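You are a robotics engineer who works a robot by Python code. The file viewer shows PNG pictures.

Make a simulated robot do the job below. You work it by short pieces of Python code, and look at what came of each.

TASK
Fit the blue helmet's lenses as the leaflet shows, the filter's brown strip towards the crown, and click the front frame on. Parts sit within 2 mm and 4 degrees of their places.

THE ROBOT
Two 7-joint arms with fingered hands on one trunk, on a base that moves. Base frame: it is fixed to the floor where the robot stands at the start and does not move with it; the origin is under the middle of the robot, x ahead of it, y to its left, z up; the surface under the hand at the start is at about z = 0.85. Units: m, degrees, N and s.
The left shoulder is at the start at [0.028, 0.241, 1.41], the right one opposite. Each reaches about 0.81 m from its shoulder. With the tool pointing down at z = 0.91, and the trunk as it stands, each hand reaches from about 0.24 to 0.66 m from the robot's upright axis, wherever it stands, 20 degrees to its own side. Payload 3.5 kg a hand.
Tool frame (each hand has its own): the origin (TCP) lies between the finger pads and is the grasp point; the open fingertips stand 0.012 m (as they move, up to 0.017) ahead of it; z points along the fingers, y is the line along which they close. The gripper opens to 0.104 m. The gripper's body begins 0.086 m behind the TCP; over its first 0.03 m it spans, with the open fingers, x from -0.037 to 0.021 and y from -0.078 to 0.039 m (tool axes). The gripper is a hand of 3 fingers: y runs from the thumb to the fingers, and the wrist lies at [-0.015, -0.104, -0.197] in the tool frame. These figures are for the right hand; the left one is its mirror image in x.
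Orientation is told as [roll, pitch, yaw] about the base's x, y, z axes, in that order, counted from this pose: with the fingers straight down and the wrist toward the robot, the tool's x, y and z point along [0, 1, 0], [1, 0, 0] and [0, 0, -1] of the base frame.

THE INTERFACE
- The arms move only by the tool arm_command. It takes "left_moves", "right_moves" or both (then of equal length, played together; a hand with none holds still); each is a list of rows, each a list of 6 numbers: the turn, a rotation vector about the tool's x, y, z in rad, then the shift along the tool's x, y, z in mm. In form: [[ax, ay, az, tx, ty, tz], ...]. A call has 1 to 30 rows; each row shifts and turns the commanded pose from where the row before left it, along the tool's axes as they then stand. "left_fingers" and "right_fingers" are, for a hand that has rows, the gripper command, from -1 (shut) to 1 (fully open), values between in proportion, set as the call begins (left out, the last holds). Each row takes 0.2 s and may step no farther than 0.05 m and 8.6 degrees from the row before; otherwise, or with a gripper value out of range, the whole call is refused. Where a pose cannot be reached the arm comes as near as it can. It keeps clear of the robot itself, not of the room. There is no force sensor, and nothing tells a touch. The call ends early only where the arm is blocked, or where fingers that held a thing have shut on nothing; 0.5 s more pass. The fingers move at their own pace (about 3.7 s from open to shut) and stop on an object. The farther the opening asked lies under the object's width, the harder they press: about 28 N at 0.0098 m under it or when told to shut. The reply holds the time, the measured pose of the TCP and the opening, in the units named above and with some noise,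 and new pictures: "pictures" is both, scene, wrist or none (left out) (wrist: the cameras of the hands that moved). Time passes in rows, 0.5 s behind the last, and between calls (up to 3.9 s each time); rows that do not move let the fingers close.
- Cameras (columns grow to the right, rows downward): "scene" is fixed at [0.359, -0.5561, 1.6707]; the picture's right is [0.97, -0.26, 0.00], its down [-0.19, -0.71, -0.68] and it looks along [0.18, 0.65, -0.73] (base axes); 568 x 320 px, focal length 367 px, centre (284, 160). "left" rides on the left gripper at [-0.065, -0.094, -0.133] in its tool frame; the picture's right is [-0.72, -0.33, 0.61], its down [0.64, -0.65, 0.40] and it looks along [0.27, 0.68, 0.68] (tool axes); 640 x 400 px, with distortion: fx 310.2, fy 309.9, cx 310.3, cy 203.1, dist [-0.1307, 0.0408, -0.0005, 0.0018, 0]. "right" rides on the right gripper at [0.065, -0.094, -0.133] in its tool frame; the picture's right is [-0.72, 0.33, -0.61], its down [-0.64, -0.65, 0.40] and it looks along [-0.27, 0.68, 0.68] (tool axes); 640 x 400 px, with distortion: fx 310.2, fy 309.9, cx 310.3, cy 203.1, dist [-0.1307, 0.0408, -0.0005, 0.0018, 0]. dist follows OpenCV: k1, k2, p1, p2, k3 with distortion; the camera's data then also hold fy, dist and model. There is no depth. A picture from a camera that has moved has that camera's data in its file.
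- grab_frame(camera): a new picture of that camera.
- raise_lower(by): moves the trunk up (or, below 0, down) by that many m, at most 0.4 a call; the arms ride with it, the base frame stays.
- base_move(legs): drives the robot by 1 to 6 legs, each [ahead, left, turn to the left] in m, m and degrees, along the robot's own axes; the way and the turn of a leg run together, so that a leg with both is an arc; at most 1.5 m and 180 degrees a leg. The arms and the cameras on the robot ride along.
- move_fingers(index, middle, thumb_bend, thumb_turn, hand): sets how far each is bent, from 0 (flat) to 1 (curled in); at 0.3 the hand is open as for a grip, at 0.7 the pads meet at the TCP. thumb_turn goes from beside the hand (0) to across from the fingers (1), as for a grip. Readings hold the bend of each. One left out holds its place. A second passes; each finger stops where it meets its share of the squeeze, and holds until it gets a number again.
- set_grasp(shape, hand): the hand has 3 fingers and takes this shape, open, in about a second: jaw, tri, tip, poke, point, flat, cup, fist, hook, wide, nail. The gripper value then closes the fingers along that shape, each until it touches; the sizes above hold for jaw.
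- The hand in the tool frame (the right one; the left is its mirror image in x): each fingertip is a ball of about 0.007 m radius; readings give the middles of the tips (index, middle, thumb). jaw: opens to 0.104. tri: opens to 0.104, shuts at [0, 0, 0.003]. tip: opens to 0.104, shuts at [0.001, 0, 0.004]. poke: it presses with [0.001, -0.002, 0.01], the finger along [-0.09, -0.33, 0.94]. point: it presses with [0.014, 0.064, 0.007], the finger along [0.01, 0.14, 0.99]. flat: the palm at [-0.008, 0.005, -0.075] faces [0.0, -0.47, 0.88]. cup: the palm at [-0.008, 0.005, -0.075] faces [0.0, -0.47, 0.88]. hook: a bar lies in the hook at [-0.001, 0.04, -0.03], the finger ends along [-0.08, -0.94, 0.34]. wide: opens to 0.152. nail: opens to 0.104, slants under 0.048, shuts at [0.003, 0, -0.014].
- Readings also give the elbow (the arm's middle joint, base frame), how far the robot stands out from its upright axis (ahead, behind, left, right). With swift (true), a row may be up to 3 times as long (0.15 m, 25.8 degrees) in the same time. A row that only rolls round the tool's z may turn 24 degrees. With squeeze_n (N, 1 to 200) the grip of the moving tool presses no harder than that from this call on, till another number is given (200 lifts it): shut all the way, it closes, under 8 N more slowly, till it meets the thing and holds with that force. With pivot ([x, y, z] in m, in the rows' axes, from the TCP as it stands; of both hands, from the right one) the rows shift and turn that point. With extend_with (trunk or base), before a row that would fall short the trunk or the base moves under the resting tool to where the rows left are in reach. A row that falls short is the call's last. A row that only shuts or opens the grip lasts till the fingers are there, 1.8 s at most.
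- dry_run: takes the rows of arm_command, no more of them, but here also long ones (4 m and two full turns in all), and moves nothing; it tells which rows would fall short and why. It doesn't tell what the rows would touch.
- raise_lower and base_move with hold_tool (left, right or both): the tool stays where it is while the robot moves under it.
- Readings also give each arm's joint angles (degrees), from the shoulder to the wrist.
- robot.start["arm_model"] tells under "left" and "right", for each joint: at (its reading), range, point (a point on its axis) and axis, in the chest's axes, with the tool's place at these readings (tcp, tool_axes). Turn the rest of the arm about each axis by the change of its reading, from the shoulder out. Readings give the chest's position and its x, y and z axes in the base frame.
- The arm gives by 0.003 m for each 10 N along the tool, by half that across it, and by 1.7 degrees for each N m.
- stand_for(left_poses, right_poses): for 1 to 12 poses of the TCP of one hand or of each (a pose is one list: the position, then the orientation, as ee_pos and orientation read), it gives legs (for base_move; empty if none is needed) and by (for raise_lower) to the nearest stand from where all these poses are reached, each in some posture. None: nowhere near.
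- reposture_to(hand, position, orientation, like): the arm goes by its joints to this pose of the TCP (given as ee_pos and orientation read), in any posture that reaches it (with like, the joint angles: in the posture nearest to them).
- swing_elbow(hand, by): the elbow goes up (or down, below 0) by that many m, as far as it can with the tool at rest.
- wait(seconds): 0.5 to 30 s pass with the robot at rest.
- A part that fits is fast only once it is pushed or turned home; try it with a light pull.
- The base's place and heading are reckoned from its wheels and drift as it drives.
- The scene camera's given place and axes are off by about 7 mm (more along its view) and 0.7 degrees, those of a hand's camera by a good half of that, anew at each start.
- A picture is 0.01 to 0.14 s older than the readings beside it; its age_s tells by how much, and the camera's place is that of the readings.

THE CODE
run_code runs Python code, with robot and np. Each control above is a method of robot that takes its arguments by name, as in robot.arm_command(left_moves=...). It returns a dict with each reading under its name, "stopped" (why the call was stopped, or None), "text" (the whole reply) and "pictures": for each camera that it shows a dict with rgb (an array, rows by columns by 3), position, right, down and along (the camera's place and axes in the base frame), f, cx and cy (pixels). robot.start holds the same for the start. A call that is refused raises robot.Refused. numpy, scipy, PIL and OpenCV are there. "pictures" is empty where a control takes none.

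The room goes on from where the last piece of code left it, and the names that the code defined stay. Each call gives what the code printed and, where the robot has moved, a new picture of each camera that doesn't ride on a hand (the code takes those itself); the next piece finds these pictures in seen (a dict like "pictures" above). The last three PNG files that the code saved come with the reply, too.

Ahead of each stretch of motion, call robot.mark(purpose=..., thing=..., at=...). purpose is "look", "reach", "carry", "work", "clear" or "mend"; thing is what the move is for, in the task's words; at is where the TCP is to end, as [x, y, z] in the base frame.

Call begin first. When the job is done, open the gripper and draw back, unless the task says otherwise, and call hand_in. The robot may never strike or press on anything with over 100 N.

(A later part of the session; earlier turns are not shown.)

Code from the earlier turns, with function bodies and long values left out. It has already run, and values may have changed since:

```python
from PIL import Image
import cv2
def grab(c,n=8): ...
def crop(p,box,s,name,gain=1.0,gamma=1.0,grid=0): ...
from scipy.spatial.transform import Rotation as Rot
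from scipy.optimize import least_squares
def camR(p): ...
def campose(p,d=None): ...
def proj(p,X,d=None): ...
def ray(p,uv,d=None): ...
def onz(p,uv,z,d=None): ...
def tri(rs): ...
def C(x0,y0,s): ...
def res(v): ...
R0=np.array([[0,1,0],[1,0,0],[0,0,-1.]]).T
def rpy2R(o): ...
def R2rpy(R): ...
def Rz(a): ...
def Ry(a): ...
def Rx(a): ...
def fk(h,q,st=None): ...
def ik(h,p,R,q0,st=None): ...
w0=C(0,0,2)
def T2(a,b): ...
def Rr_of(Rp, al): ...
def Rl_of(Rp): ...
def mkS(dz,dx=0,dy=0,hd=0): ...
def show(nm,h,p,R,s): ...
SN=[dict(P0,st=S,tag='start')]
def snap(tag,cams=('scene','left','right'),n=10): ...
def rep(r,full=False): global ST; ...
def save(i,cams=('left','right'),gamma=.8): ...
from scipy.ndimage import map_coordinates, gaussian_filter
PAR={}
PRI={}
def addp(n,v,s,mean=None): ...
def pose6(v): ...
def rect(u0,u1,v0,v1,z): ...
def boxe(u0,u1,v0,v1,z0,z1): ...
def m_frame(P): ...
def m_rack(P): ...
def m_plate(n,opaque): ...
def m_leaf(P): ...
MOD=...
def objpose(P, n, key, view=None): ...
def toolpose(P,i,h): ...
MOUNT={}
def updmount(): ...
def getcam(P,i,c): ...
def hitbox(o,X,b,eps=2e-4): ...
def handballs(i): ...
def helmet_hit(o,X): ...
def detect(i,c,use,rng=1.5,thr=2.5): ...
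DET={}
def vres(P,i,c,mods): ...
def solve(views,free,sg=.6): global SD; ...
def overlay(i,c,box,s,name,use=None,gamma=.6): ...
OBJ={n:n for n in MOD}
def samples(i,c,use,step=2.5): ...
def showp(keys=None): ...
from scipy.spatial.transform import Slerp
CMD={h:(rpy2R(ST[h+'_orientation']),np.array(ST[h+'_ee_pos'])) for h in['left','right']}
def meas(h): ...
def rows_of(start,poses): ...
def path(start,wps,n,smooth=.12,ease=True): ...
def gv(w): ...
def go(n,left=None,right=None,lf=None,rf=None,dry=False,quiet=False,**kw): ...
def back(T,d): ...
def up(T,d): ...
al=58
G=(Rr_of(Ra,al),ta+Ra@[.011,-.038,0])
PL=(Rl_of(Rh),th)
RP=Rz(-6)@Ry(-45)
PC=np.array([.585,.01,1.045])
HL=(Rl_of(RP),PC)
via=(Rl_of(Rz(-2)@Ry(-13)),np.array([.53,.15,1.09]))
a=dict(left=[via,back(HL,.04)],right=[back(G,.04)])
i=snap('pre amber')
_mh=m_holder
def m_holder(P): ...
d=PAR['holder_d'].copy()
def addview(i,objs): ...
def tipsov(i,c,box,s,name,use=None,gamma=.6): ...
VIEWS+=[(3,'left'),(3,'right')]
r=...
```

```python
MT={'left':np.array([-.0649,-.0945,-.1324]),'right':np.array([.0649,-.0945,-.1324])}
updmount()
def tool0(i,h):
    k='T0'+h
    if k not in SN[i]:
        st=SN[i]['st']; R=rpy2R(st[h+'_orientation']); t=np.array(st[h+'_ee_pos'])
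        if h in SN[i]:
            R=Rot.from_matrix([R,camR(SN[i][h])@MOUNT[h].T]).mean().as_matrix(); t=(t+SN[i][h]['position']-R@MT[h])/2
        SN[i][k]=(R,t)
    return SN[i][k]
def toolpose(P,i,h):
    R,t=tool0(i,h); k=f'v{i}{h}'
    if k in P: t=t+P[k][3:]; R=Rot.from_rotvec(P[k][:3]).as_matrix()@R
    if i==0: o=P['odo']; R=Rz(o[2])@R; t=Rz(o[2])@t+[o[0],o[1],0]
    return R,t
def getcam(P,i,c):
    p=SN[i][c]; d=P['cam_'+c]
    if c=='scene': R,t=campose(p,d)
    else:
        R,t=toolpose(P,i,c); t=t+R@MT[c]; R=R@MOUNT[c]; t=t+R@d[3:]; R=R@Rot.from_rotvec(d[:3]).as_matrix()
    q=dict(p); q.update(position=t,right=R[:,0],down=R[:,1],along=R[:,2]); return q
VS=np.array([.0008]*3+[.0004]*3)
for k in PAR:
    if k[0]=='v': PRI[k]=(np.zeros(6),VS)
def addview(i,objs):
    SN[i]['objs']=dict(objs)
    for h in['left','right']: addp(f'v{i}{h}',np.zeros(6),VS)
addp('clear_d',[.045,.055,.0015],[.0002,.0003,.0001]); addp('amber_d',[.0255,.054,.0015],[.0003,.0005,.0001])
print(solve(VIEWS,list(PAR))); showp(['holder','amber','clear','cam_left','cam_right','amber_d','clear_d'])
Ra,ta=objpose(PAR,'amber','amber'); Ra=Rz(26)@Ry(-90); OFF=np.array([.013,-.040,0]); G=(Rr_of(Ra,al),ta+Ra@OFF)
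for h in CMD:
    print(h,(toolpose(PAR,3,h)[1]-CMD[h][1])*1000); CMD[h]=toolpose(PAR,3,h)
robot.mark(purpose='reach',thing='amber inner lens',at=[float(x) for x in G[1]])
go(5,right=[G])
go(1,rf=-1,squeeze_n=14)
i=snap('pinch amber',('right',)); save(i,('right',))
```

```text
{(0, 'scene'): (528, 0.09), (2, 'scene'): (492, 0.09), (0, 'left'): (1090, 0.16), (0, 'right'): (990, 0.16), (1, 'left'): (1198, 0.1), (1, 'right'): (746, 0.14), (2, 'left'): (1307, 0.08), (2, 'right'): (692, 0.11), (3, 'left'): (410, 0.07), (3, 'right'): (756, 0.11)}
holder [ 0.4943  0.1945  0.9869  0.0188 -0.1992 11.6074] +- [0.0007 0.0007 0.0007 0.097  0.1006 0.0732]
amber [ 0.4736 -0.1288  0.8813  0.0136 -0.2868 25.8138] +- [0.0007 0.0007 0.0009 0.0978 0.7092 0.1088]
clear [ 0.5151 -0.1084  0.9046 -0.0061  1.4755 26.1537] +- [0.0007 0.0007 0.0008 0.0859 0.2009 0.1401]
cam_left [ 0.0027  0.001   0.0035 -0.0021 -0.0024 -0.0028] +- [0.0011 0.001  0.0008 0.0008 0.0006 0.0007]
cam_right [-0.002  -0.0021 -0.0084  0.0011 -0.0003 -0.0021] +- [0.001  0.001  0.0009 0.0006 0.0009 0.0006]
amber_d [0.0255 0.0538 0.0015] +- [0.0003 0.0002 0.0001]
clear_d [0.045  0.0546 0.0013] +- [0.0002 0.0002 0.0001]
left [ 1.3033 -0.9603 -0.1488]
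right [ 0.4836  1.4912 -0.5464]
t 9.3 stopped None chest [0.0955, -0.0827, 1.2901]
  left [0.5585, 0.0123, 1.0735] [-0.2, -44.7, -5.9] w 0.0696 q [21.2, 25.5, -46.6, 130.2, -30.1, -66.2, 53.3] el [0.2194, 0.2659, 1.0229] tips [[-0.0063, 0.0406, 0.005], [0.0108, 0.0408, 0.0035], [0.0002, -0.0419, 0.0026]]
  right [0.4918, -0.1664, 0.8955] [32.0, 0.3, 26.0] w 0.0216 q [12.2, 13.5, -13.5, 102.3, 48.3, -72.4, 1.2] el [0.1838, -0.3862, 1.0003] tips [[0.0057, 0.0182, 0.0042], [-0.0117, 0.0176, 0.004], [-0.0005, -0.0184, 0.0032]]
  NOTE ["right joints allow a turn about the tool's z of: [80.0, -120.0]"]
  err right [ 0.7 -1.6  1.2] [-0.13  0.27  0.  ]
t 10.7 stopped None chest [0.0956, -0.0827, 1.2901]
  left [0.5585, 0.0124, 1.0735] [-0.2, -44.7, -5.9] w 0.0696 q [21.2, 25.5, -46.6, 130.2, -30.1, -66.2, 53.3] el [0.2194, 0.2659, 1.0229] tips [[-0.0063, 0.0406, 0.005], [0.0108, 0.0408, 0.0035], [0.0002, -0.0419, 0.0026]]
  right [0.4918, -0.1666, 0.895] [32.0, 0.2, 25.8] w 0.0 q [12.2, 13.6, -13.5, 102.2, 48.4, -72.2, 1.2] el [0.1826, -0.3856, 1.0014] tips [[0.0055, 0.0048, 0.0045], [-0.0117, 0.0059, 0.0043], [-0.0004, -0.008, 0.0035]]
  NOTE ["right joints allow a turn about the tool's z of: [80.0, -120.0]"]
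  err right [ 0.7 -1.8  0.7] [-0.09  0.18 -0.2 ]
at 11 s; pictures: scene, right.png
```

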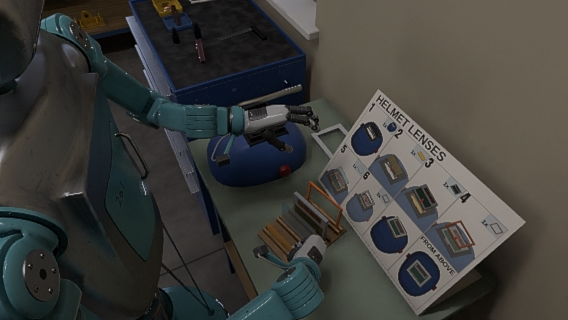

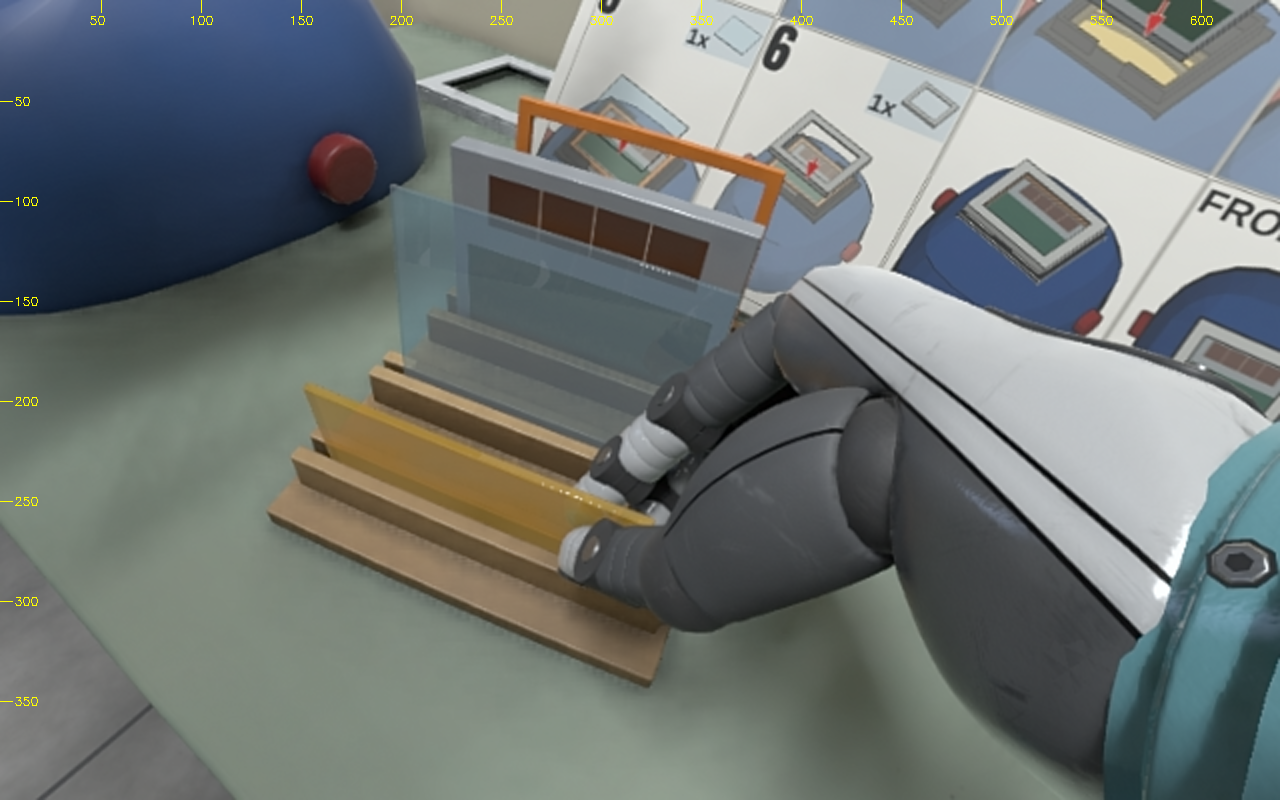

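```python
HR=(Rr_of(RP,al),PC+RP@(OFF+[0,.0023,-.004]))
robot.mark(purpose='carry',thing='amber inner lens',at=[float(x) for x in HR[1]])
go(5,right=[up(G,.035)])
i=snap('lift amber',('right',)); save(i,('right',))
```

```text
t 12.0 stopped None chest [0.0955, -0.0827, 1.2901]
  left [0.5584, 0.0123, 1.0735] [-0.2, -44.7, -5.9] w 0.0696 q [21.2, 25.5, -46.6, 130.2, -30.1, -66.2, 53.3] el [0.2194, 0.2659, 1.0229] tips [[-0.0063, 0.0406, 0.005], [0.0108, 0.0408, 0.0035], [0.0002, -0.0419, 0.0026]]
  right [0.4918, -0.1657, 0.9305] [31.9, 0.2, 25.8] w 0.0 q [14.1, 14.3, -13.2, 107.7, 48.2, -77.3, 6.3] el [0.1936, -0.3912, 1.0054] tips [[0.0055, 0.0048, 0.0045], [-0.0117, 0.0059, 0.0043], [0.0006, -0.007, 0.0028]]
  NOTE ["right joints allow a turn about the tool's z of: [70.0, -170.0]"]
  err right [ 0.7 -0.9  1.2] [-0.18  0.14 -0.2 ]
at 12 s; pictures: scene, right.png
```

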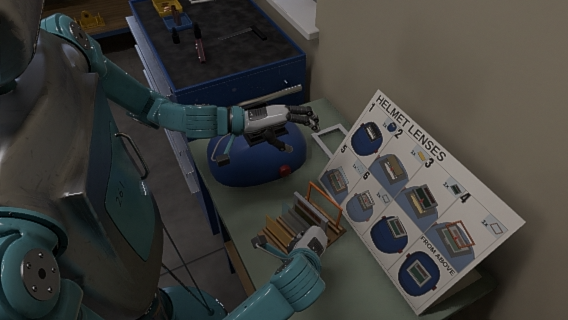

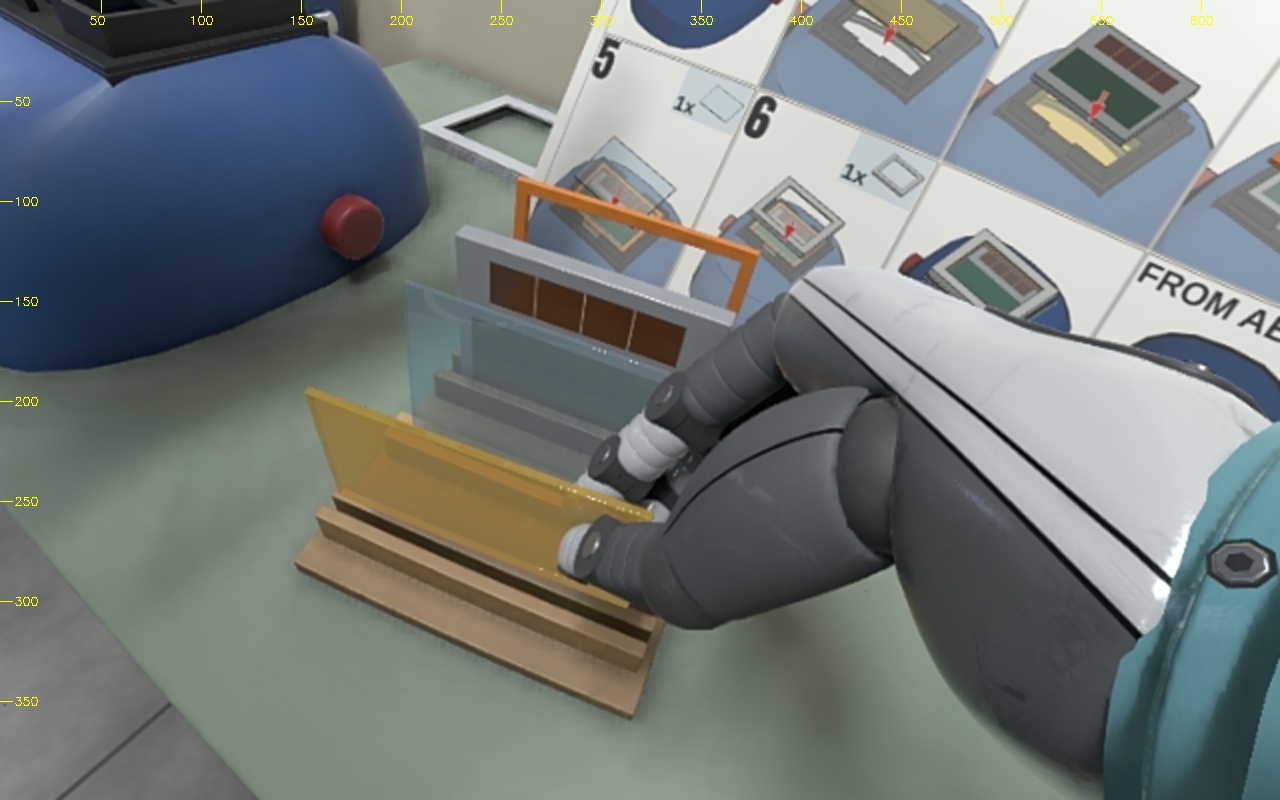

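```python
def v6(R,t): return np.r_[t,Rot.from_matrix(R).as_euler('xyz',degrees=True)]
def mul(A,B): return (A[0]@B[0],A[0]@B[1]+A[1])
def inv(A): return (A[0].T,-A[0].T@A[1])
BASE={'right':Rr_of(np.eye(3),al).T,'left':R0.T}   # nominal plate axes in the tool
def objpose(P,n,key,view=None):
    R,t=pose6(P[key])
    if key in('filter','gasket','clear','amber'): R=R@Ry(-90)
    if '@' in key:
        h=key.split('@')[1].rstrip('0123456789'); return mul(toolpose(P,view,h),inhand(P,key))
    return R,t
def inhand(P,key):
    h=key.split('@')[1].rstrip('0123456789'); R,t=pose6(P[key]); return BASE[h]@R,BASE[h]@t
def fit(views,free,rngs=(5,3,1.5,1.2),use=None,thr=2.5):
    for rng in rngs:
        for v in views: DET[v]=detect(*v,use or list(SN[v[0]]['objs']),rng,thr)
        r=solve(views,free)
    print(r); showp(free)
addp('amber@right',[-.013,.040,0,0,0,0],[.005]*3+[5,5,5])
OBJ=dict(OBJ,amber='amber@right'); addview(5,OBJ); addview(4,{k:v for k,v in OBJ.items() if k!='amber'})
fit([(4,'right')],['v4right'],(2,1.2))
fit([(5,'right')],['amber@right','v5right'])
VIEWS+=[(4,'right'),(5,'right')]
tipsov(5,'right',(130,170,360,330),6,'a.png')
def platepts(n):
    a,b=PAR[n+'_d'][:2]; return np.array([(u,v,0) for u in np.linspace(-a,a,7) for v in np.linspace(-b,b,9)])
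def boxdist(X,n):
    R,t=objpose(PAR,n,OBJ[n]); d=PAR[n+'_d']; h=np.array([d[0],d[1],d[2] if n!='leaf' else 0]); return np.linalg.norm(np.maximum(np.abs((X-t)@R)-h,0),axis=1).min()
def clearance(n,wps,N):
    balls=handballs(len(SN)-1); balls=balls[len(balls)//2:]; BC=np.array([b[0] for b in balls]);BR=np.array([b[1] for b in balls]); out=[]
    for T in path(CMD['right'],wps,N):
        R,t=mul(T,inhand(PAR,OBJ[n])); X=platepts(n)@R.T+t
        out.append([(np.linalg.norm(X[:,None]-BC[None],axis=2)-BR).min()]+[boxdist(X,m) for m in['clear','filter','gasket','leaf'] if OBJ.get(m)==m])
    print((np.array(out).T*1000).round())
HR=mul((RP,PC),inv(inhand(PAR,'amber@right')))
def blend(A,B,s): return Slerp([0,1],Rot.from_matrix([A[0],B[0]]))(s).as_matrix()
wps=[(blend(G,HR,.2),np.array([.515,-.16,1.0])),(blend(G,HR,.8),HR[1]+[-.002,-.06,-.012]),HR]
clearance('amber',wps,14); print(go(14,right=wps,dry=True))
```

```text
{(4, 'right'): (536, 0.12)}
v4right [-0.0018  0.0002  0.0013 -0.0003  0.0007 -0.0012] +- [0.0004 0.0005 0.0005 0.0001 0.0001 0.0001]
{(5, 'right'): (811, 0.19)}
amber@right [-0.018   0.0453 -0.0025  1.9255 -1.9945 -0.8265] +- [0.0029 0.0025 0.0017 0.5226 0.6361 0.8531]
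v5right [-0.0021 -0.      0.0021  0.0001  0.0001 -0.0006] +- [0.0003 0.0005 0.0004 0.0001 0.0001 0.0001]
[[143. 131. 116. 100.  81.  61.  42.  33.  31.  32.  32.  31.  30.  29.]
 [ 38.  36.  29.  22.  13.  19.  29.  44.  61.  76.  86.  94. 100. 103.]
 [ 78.  74.  68.  60.  50.  41.  40.  47.  56.  64.  72.  77.  82.  85.]
 [126. 124. 120. 113. 102.  87.  72.  64.  64.  68.  73.  76.  79.  81.]
 [171. 172. 174. 177. 179. 177. 171. 162. 150. 137. 129. 124. 120. 118.]]
every row is in reach
right fingertips at the last pose, as now bent (base frame): [[0.596, -0.03, 1.056], [0.588, -0.044, 1.049], [0.586, -0.034, 1.063]]
at 12 s; pictures: scene, a.png
```

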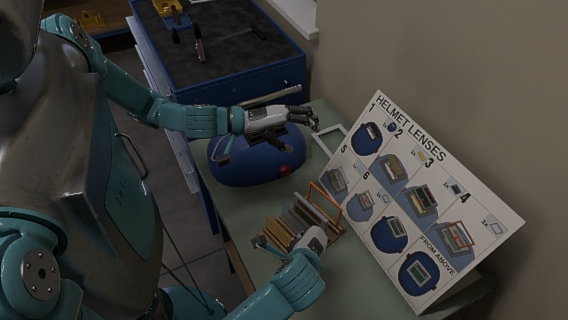

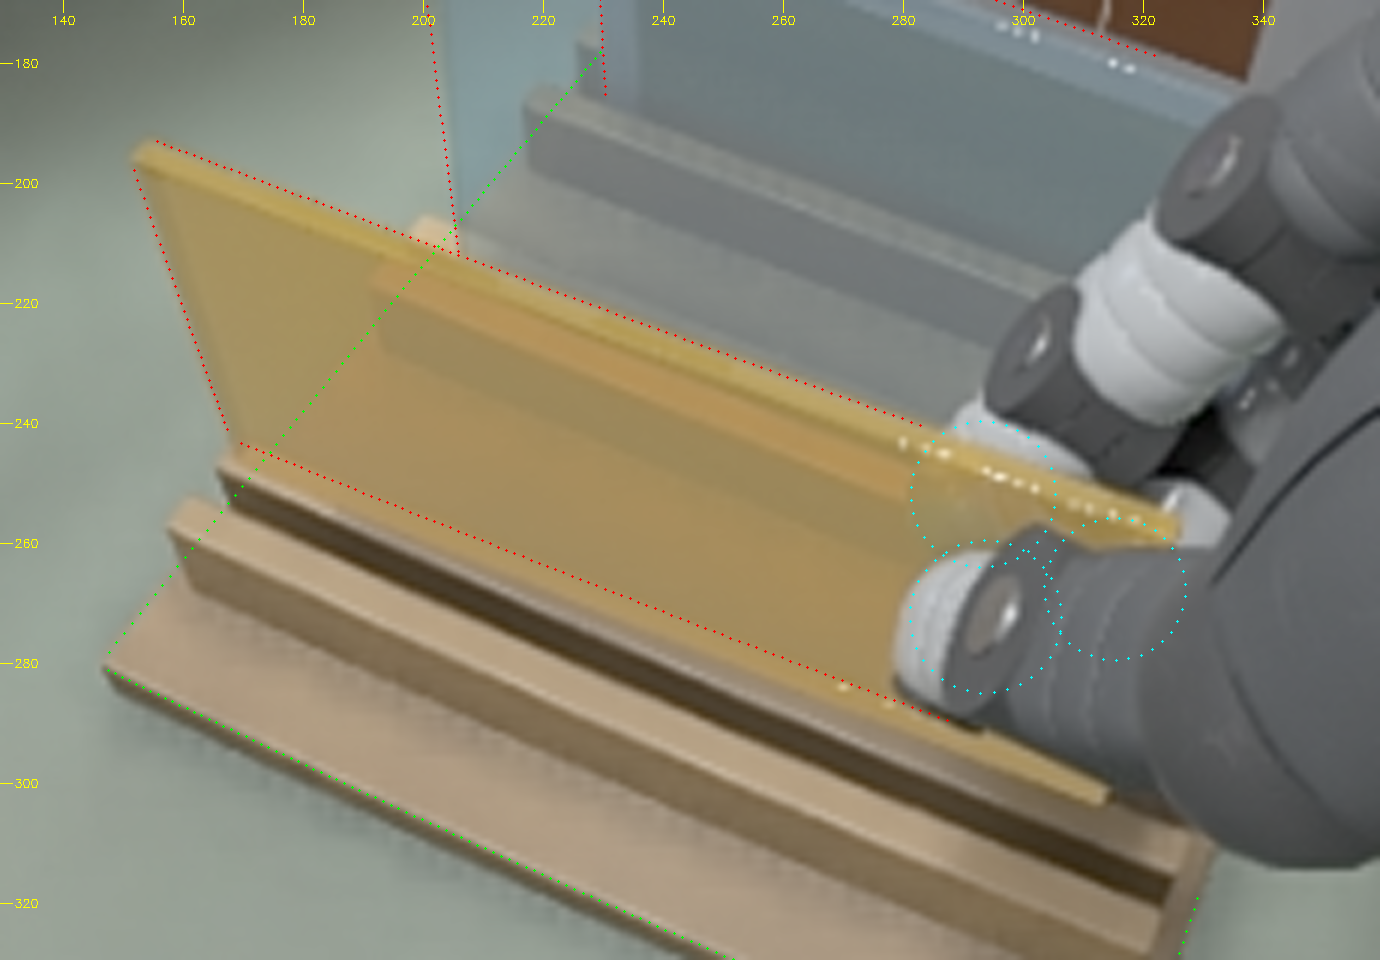

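```python
VIEWS.remove((5,'right'))
addp('amber@right',[-.0145,.042,0,0,0,0],[.005]*3+[5,5,5])
HR=mul((RP,PC),inv(inhand(PAR,'amber@right')))
wps=[(blend(G,HR,.15),np.array([.505,-.162,1.005])),(blend(G,HR,.8),HR[1]+[-.002,-.06,-.008]),HR]
clearance('amber',wps,14)
go(14,right=wps)
i=snap('HO amber'); addview(i,OBJ); save(i); print(i)
```

```text
[[142. 131. 117. 102.  84.  64.  44.  32.  29.  29.  31.  30.  29.  29.]
 [ 43.  40.  36.  32.  26.  29.  35.  47.  63.  76.  87.  94. 100. 103.]
 [ 82.  78.  75.  70.  62.  53.  48.  53.  60.  67.  74.  78.  82.  85.]
 [131. 130. 127. 123. 113.  99.  82.  71.  68.  71.  75.  77.  80.  81.]
 [177. 180. 184. 189. 192. 189. 181. 170. 155. 141. 131. 125. 120. 118.]]
t 15.2 stopped None chest [0.0955, -0.0825, 1.2901]
  left [0.5584, 0.0124, 1.0735] [-0.2, -44.7, -5.9] w 0.0696 q [21.2, 25.5, -46.6, 130.2, -30.1, -66.2, 53.3] el [0.2194, 0.2659, 1.0229] tips [[-0.0063, 0.0406, 0.005], [0.0108, 0.0408, 0.0035], [0.0002, -0.0419, 0.0026]]
  right [0.5914, -0.0349, 1.0539] [31.9, 45.0, -6.4] w 0.0 q [66.3, -0.2, -41.0, 59.4, 58.2, -94.1, 69.0] el [0.3906, -0.3041, 1.1693] tips [[0.0045, 0.0048, 0.0044], [-0.0106, 0.0053, 0.0039], [0.0006, -0.007, 0.0028]]
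  NOTE ["right joints allow a turn about the tool's z of: [30.0, -90.0]"]
  err right [ 0.6 -2.1 -1.4] [-0.07  0.01 -0.33]
6
at 15 s; pictures: scene, left.png, right.png
```

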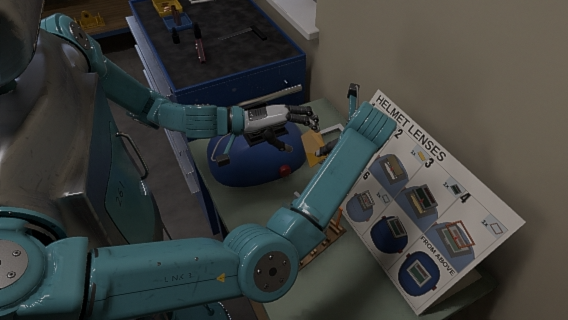

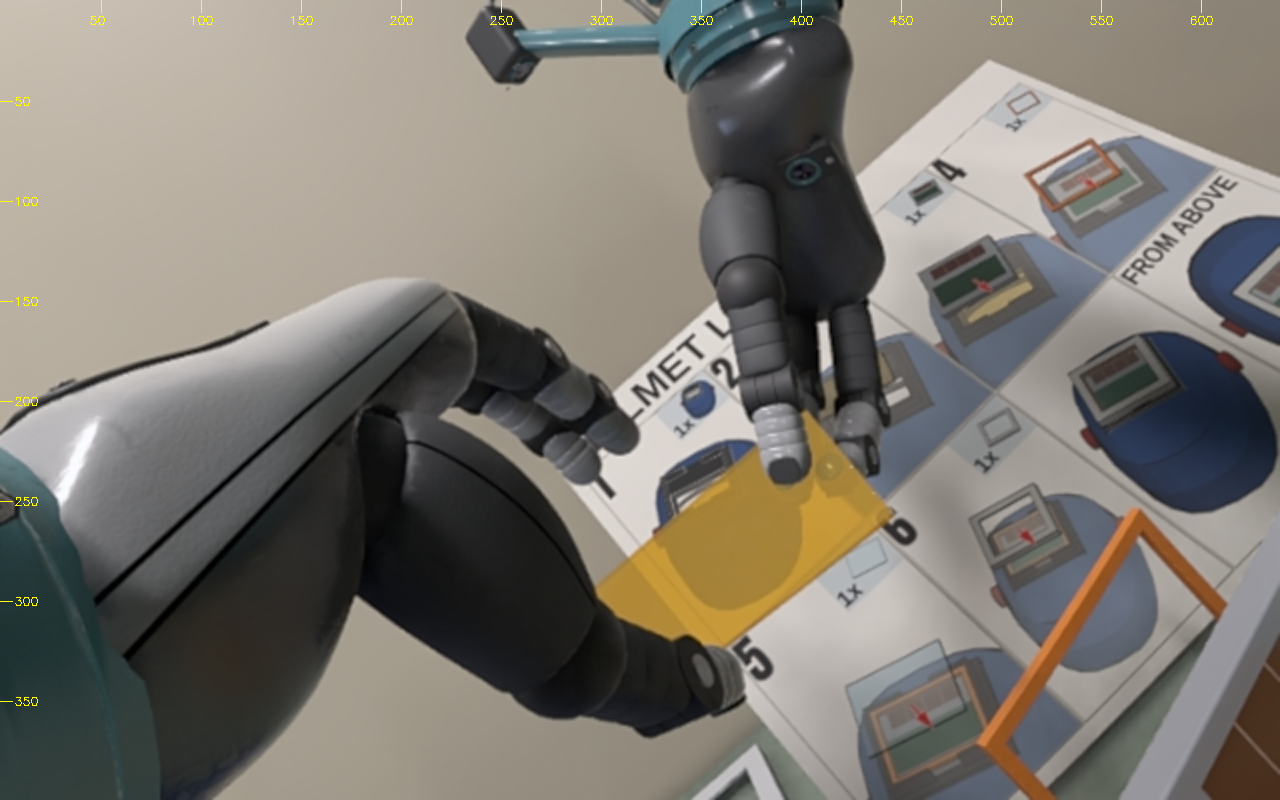

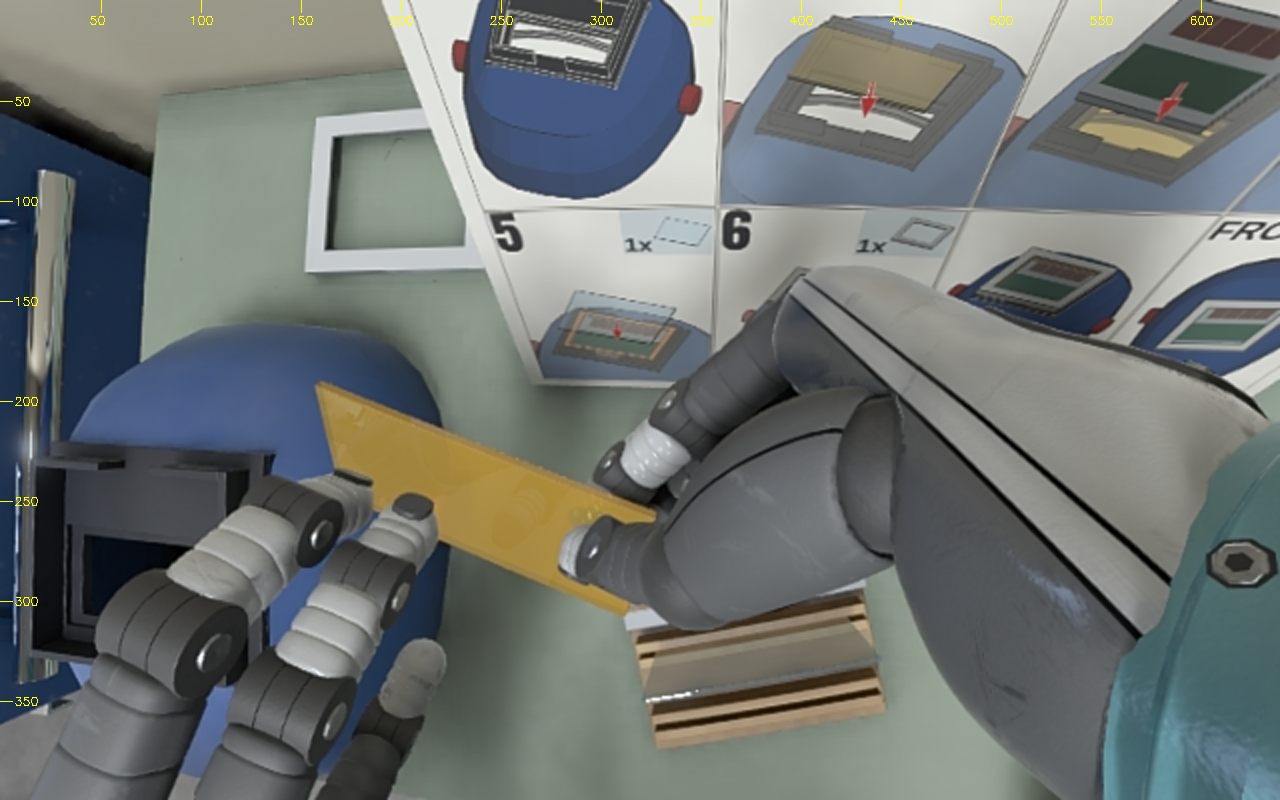

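```python
CH={'amber':np.array([.4,.3,-.8]),'gasket':np.array([.8,-.3,-.5])}
def detect(i,c,use,rng=1.5,thr=2.5):
    sm=samples(i,c,use); im=SN[i][c]['rgb']; res={}
    if not sm: return res
    uv=np.array([s[3] for s in sm]); nn=np.array([s[4] for s in sm]); tg=np.c_[nn[:,1],-nn[:,0]]
    ds=np.arange(-rng-1,rng+1.01,.125)
    pts=uv[:,None,None]+nn[:,None,None]*ds[None,:,None,None]+tg[:,None,None]*np.array([-1.5,-.75,0,.75,1.5])[None,None,:,None]
    pr=np.stack([map_coordinates(im[...,k],[pts[...,1],pts[...,0]],order=3,mode='nearest').mean(2) for k in range(3)],-1)
    G3=pr[:,8:]-pr[:,:-8]; dd=ds[4:-4]
    for j,s in enumerate(sm):
        g=np.abs(G3[j]@CH[s[0]]) if s[0] in CH and SN[i]['objs'][s[0]]!=s[0] else np.linalg.norm(G3[j],axis=1)/np.sqrt(3)
        k=np.where((g[1:-1]>g[:-2])&(g[1:-1]>=g[2:])&(g[1:-1]>thr)&(np.abs(dd[1:-1])<=rng))[0]+1
        if len(k)==0: continue
        k=k[np.argmax(g[k]*np.exp(-.5*(dd[k]/(rng*.7))**2))]
        res.setdefault(s[0],[]).append((s[1],s[2],*(s[3]+s[4]*dd[k]),*s[4],g[k]))
    return {n:np.array(v) for n,v in res.items()}
def ptfit(i,n,key,pts):
    # coarse start from hand-picked corners: (camera, pixel, (su,sv))
    a,b=PAR[n+'_d'][:2]; x0=PAR[key].copy()
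    def f(x):
        P=dict(PAR); P[key]=x; R,t=objpose(P,n,key,i)
        return np.concatenate([proj(getcam(P,i,c),R@[s[0]*a,s[1]*b,s[2] if len(s)>2 else 0]+t)[0]-uv for c,uv,s in pts]+[(x-x0)/PRI[key][1]*.5])
    o=least_squares(f,x0,x_scale=PRI[key][1]); PAR[key]=o.x; print(o.x,o.fun.round(1))
ptfit(6,'amber','amber@right',[('right',w0(318,384),(1,1)),('right',w0(655,515),(1,-1)),('right',w0(625,611),(-1,-1)),('left',w0(805,411),(1,-1)),('left',w0(894,514),(-1,-1))])
V=[(6,'left'),(6,'right')]
fit(V,['amber@right','v6left','v6right'],(3,2,1.2))
VIEWS+=V
print(solve(VIEWS,[k for k in PAR if k not in('v4left','v5left','v5right')])); showp()
tipsov(6,'right',(0,170,360,390),4,'a.png'); tipsov(6,'left',(270,190,460,370),6,'b.png')
```

```text
[-0.0142  0.041   0.0012 -0.6338  5.7963  1.5278] [-0.  -0.  -0.7 -1.3 -0.4  0.8 -0.  -2.1  1.   1.1  0.  -0.1  0.1 -0.1  0.6  0.2]
{(6, 'left'): (476, 0.16), (6, 'right'): (702, 0.18)}
amber@right [-0.0136  0.0413  0.0014 -1.8057  4.6352  2.4818] +- [0.0001 0.0002 0.0001 0.1198 0.1404 0.1275]
v6left [-0.0005  0.0001 -0.0005  0.0001  0.0001  0.    ] +- [0.0005 0.0005 0.0004 0.0001 0.0001 0.0001]
v6right [-0.0009  0.0008  0.0005  0.0015  0.0002 -0.0011] +- [0.0004 0.0004 0.0004 0.0001 0.0001 0.0001]
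{(0, 'scene'): (528, 0.1), (2, 'scene'): (492, 0.1), (0, 'left'): (1090, 0.16), (0, 'right'): (990, 0.14), (1, 'left'): (1198, 0.13), (1, 'right'): (746, 0.13), (2, 'left'): (1307, 0.11), (2, 'right'): (692, 0.13), (3, 'left'): (410, 0.11), (3, 'right'): (756, 0.11), (4, 'right'): (536, 0.11), (6, 'left'): (476, 0.1), (6, 'right'): (702, 0.13)}
holder [ 0.4951  0.1938  0.9883  0.0205 -0.2717 11.5397] +- [0.0005 0.0006 0.0004 0.0743 0.0839 0.0564]
holder_d [ 0.0496  0.0595  0.0457  0.0559  0.0153  0.0163  0.0571  0.067   0.005   0.0139  0.0033 -0.0331  0.0062  0.0479] +- [0.0001 0.0001 0.0001 0.0001 0.0001 0.0002 0.0001 0.0001 0.0002 0.0001 0.0001 0.0001 0.0001 0.0001]
frame [ 0.7278  0.1727  0.8614 -0.      0.0035 11.9395] +- [0.0005 0.0006 0.0006 0.0771 0.0818 0.0965]
frame_d [0.0541 0.0641 0.0396 0.0498 0.01  ] +- [0.0001 0.0001 0.0001 0.0001 0.004 ]
rack [ 0.5338 -0.0994  0.8572 -0.0465 -0.0053 25.8468] +- [0.0004 0.0005 0.0005 0.0663 0.073  0.0551]
rack_d [0.0879 0.0698] +- [0.0001 0.0001]
filter [ 0.5541 -0.0898  0.9021  0.0312 -0.3628 25.8656] +- [0.0004 0.0005 0.0005 0.0582 0.1253 0.0686]
filter_d [0.045  0.0548 0.0045] +- [0.0003 0.0001 0.    ]
gasket [ 0.5959 -0.0696  0.9025  0.0361  4.227  25.8687] +- [0.0004 0.0005 0.0005 0.0576 0.1449 0.0732]
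gasket_d [0.045  0.055  0.0017 0.0059] +- [0.0003 0.0001 0.     0.0001]
clear [ 0.5157 -0.108   0.9062 -0.0304  1.1537 26.0652] +- [0.0004 0.0005 0.0005 0.0832 0.1829 0.125 ]
clear_d [0.045  0.0545 0.0013] +- [0.0002 0.0001 0.0001]
amber [ 0.4742 -0.1284  0.8835  0.0117 -0.1529 25.7655] +- [0.0005 0.0005 0.0006 0.0975 0.6776 0.1   ]
amber_d [0.025  0.0535 0.0014] +- [0.0001 0.0001 0.0001]
leaf [  0.7416  -0.1371   0.9847   0.051  -59.9085  11.8506] +- [0.0004 0.0005 0.0005 0.0687 0.0752 0.0727]
leaf_d [0.1506 0.2106] +- [0.0002 0.0003]
cam_scene [-0.0129  0.0046  0.0005  0.0005  0.0032  0.0124] +- [0.001  0.0014 0.0009 0.0013 0.0011 0.0011]
cam_left [ 0.0034  0.002   0.0036 -0.0026 -0.0032 -0.0018] +- [0.0009 0.0008 0.0007 0.0005 0.0005 0.0005]
cam_right [-0.0029 -0.0016 -0.0083  0.001  -0.0018 -0.0016] +- [0.0008 0.0008 0.0007 0.0005 0.0005 0.0004]
odo [0.0007 0.     0.0142] +- [0.0004 0.0005 0.0388]
v0left [ 0.     -0.0001  0.0003  0.0002  0.0003 -0.0002] +- [0.0006 0.0006 0.0006 0.0003 0.0003 0.0003]
v0right [ 0.0001 -0.0007 -0.     -0.0002 -0.0003  0.0001] +- [0.0006 0.0005 0.0006 0.0003 0.0003 0.0003]
v1left [ 0.0002  0.0002 -0.0002  0.0001  0.0002 -0.0002] +- [0.0006 0.0006 0.0005 0.0003 0.0003 0.0003]
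v1right [ 0.0007 -0.0011 -0.0006  0.0001 -0.0001  0.0003] +- [0.0005 0.0006 0.0005 0.0002 0.0002 0.0003]
v2left [ 0.0001 -0.0012 -0.0009 -0.0002 -0.0006  0.0006] +- [0.0005 0.0005 0.0005 0.0002 0.0002 0.0003]
v2right [ 0.0003  0.0007 -0.0002  0.0001  0.0002  0.0003] +- [0.0006 0.0006 0.0006 0.0002 0.0002 0.0002]
v3left [-0.      0.0007  0.0004 -0.0001 -0.0001 -0.0001] +- [0.0006 0.0006 0.0005 0.0003 0.0002 0.0003]
v3right [ 0.0001 -0.0005  0.0007 -0.0003 -0.0003  0.    ] +- [0.0005 0.0006 0.0005 0.0002 0.0002 0.0002]
amber@right [-0.0122  0.0413  0.0006 -1.4264  5.2463  1.861 ] +- [0.0005 0.0005 0.0004 0.1254 0.1621 0.1434]
v4right [-0.0011  0.0002  0.001  -0.0003  0.0005 -0.0007] +- [0.0006 0.0006 0.0006 0.0002 0.0002 0.0002]
v6left [-0.0005  0.0005 -0.0002  0.0002  0.0002 -0.    ] +- [0.0006 0.0006 0.0005 0.0003 0.0002 0.0003]
v6right [-0.0004  0.0004  0.0001  0.0005 -0.     -0.0003] +- [0.0006 0.0006 0.0006 0.0003 0.0003 0.0003]
at 15 s; pictures: a.png, b.png
```

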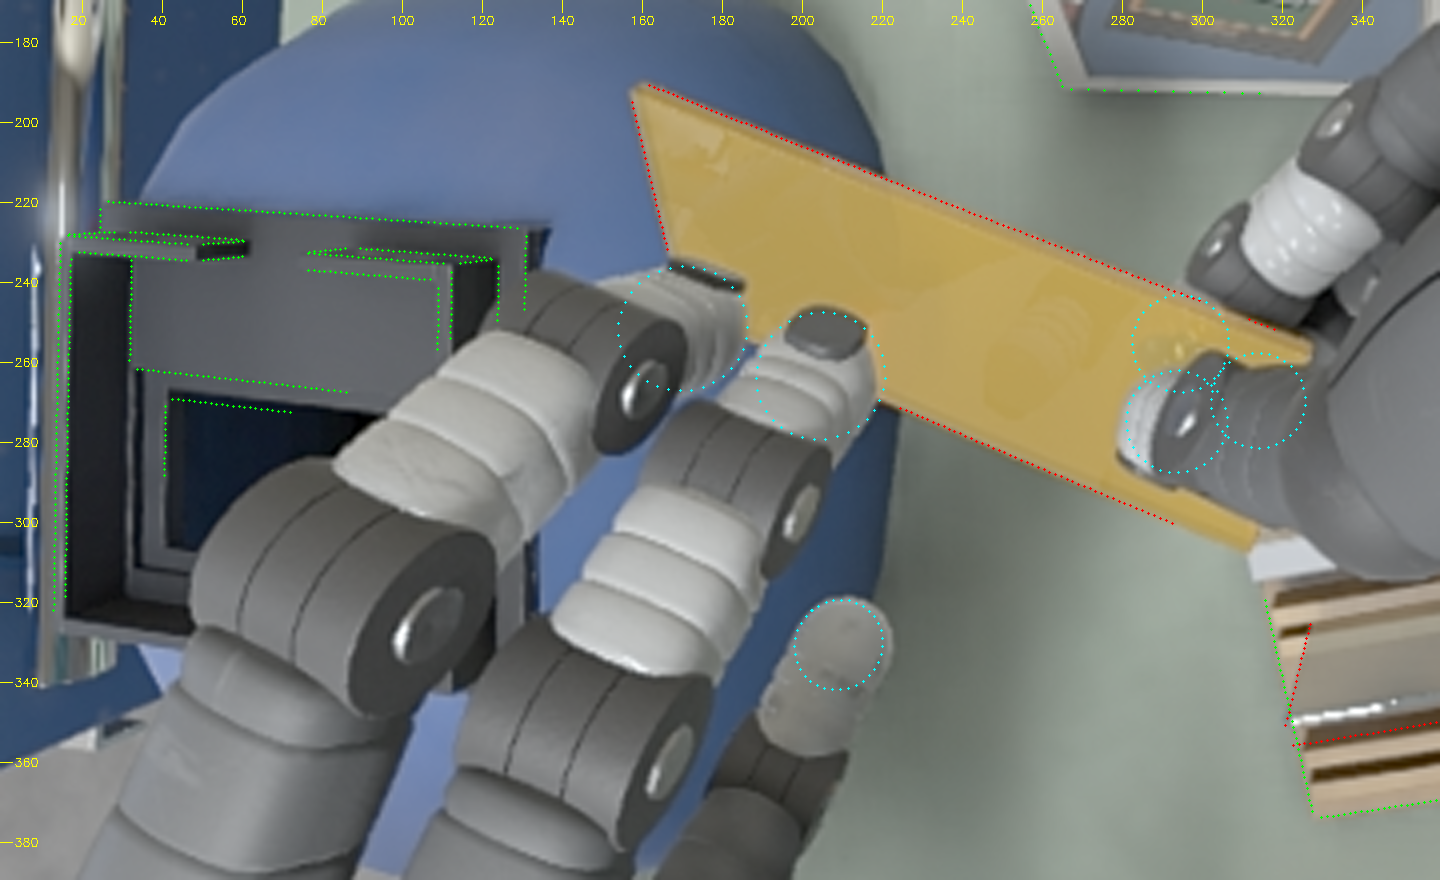

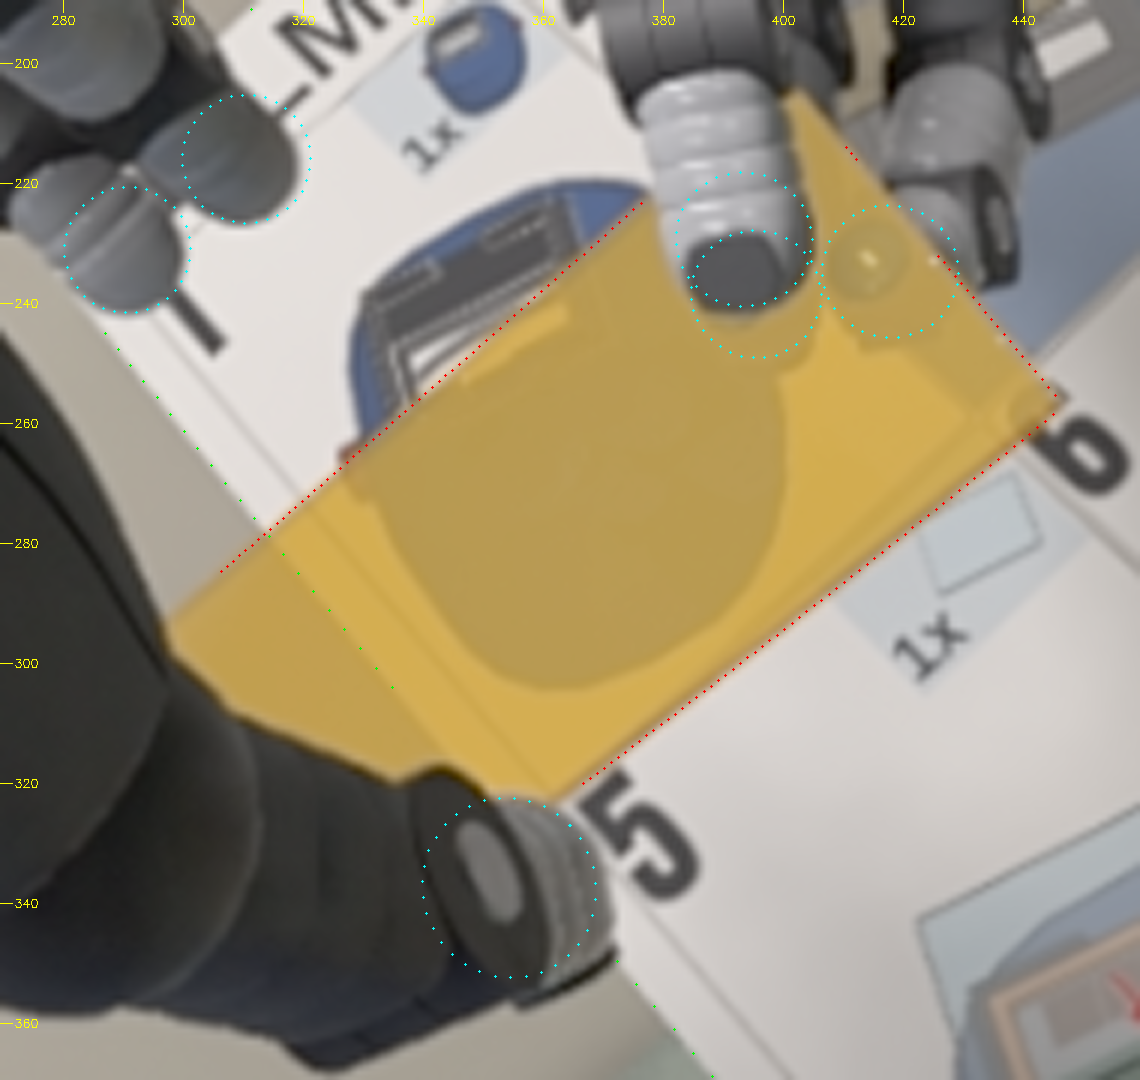

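```python
def sync(i,hs=('left','right')):
    for h in hs: CMD[h]=toolpose(PAR,i,h)
def rel_left(i,n):
    T=mul(inv(toolpose(PAR,i,'left')),objpose(PAR,n,SN[i]['objs'][n],i)); return v6(BASE['left'].T@T[0],BASE['left'].T@T[1])
def left_for(Tp,depth): return mul(Tp,inv((BASE['left'],np.array([.0024,0,depth]))))
sync(6)
TL=left_for(objpose(PAR,'amber','amber@right',6),.0052)
print(go(6,left=[TL],dry=True))
robot.mark(purpose='reach',thing='amber inner lens',at=[float(x) for x in TL[1]])
go(6,left=[back(TL,.015),TL])
i=snap('HO amber in'); addview(i,OBJ)
V=[(i,'left'),(i,'right')]
fit(V,[f'v{i}left',f'v{i}right'],(3,2,1.2)); print(rel_left(i,'amber'))
tipsov(i,'right',(100,120,360,390),4,'a.png'); tipsov(i,'left',(240,140,480,380),5,'b.png')
```

```text
every row is in reach
left fingertips at the last pose, as now bent (base frame): [[0.617, -0.002, 1.073], [0.618, 0.015, 1.073], [0.553, 0.008, 1.021]]
t 16.8 stopped None chest [0.0953, -0.0825, 1.2897]
  left [0.5837, 0.005, 1.0508] [-3.1, -40.0, -4.0] w 0.0696 q [24.8, 23.7, -45.9, 123.4, -24.0, -65.2, 54.3] el [0.2363, 0.2616, 1.0317] tips [[-0.0063, 0.0406, 0.005], [0.0108, 0.0408, 0.0035], [0.0002, -0.0419, 0.0026]]
  right [0.5915, -0.035, 1.054] [31.9, 44.9, -6.5] w 0.0 q [66.3, -0.1, -41.0, 59.6, 58.2, -94.2, 69.1] el [0.3929, -0.3028, 1.1671] tips [[0.0062, 0.0033, 0.0042], [-0.0106, 0.0053, 0.0039], [0.0, -0.008, 0.003]]
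  NOTE ["left joints allow a turn about the tool's z of: [310.0, -50.0]"]
  err left [-0.  -0.8  0.8] [ 0.13 -0.28 -0.09]
{(7, 'left'): (447, 0.08), (7, 'right'): (557, 0.18)}
v7left [ 0.0003 -0.0003  0.0003  0.      0.0009 -0.    ] +- [0.0004 0.0005 0.0004 0.0001 0.0001 0.0001]
v7right [ 0.0004 -0.0004  0.0004  0.0005  0.0005  0.0001] +- [0.0004 0.0004 0.0004 0.0001 0.0001 0.0001]
[-0.0009  0.0026 -0.006  -0.056   0.169   0.1013]
at 17 s; pictures: scene, a.png, b.png
```

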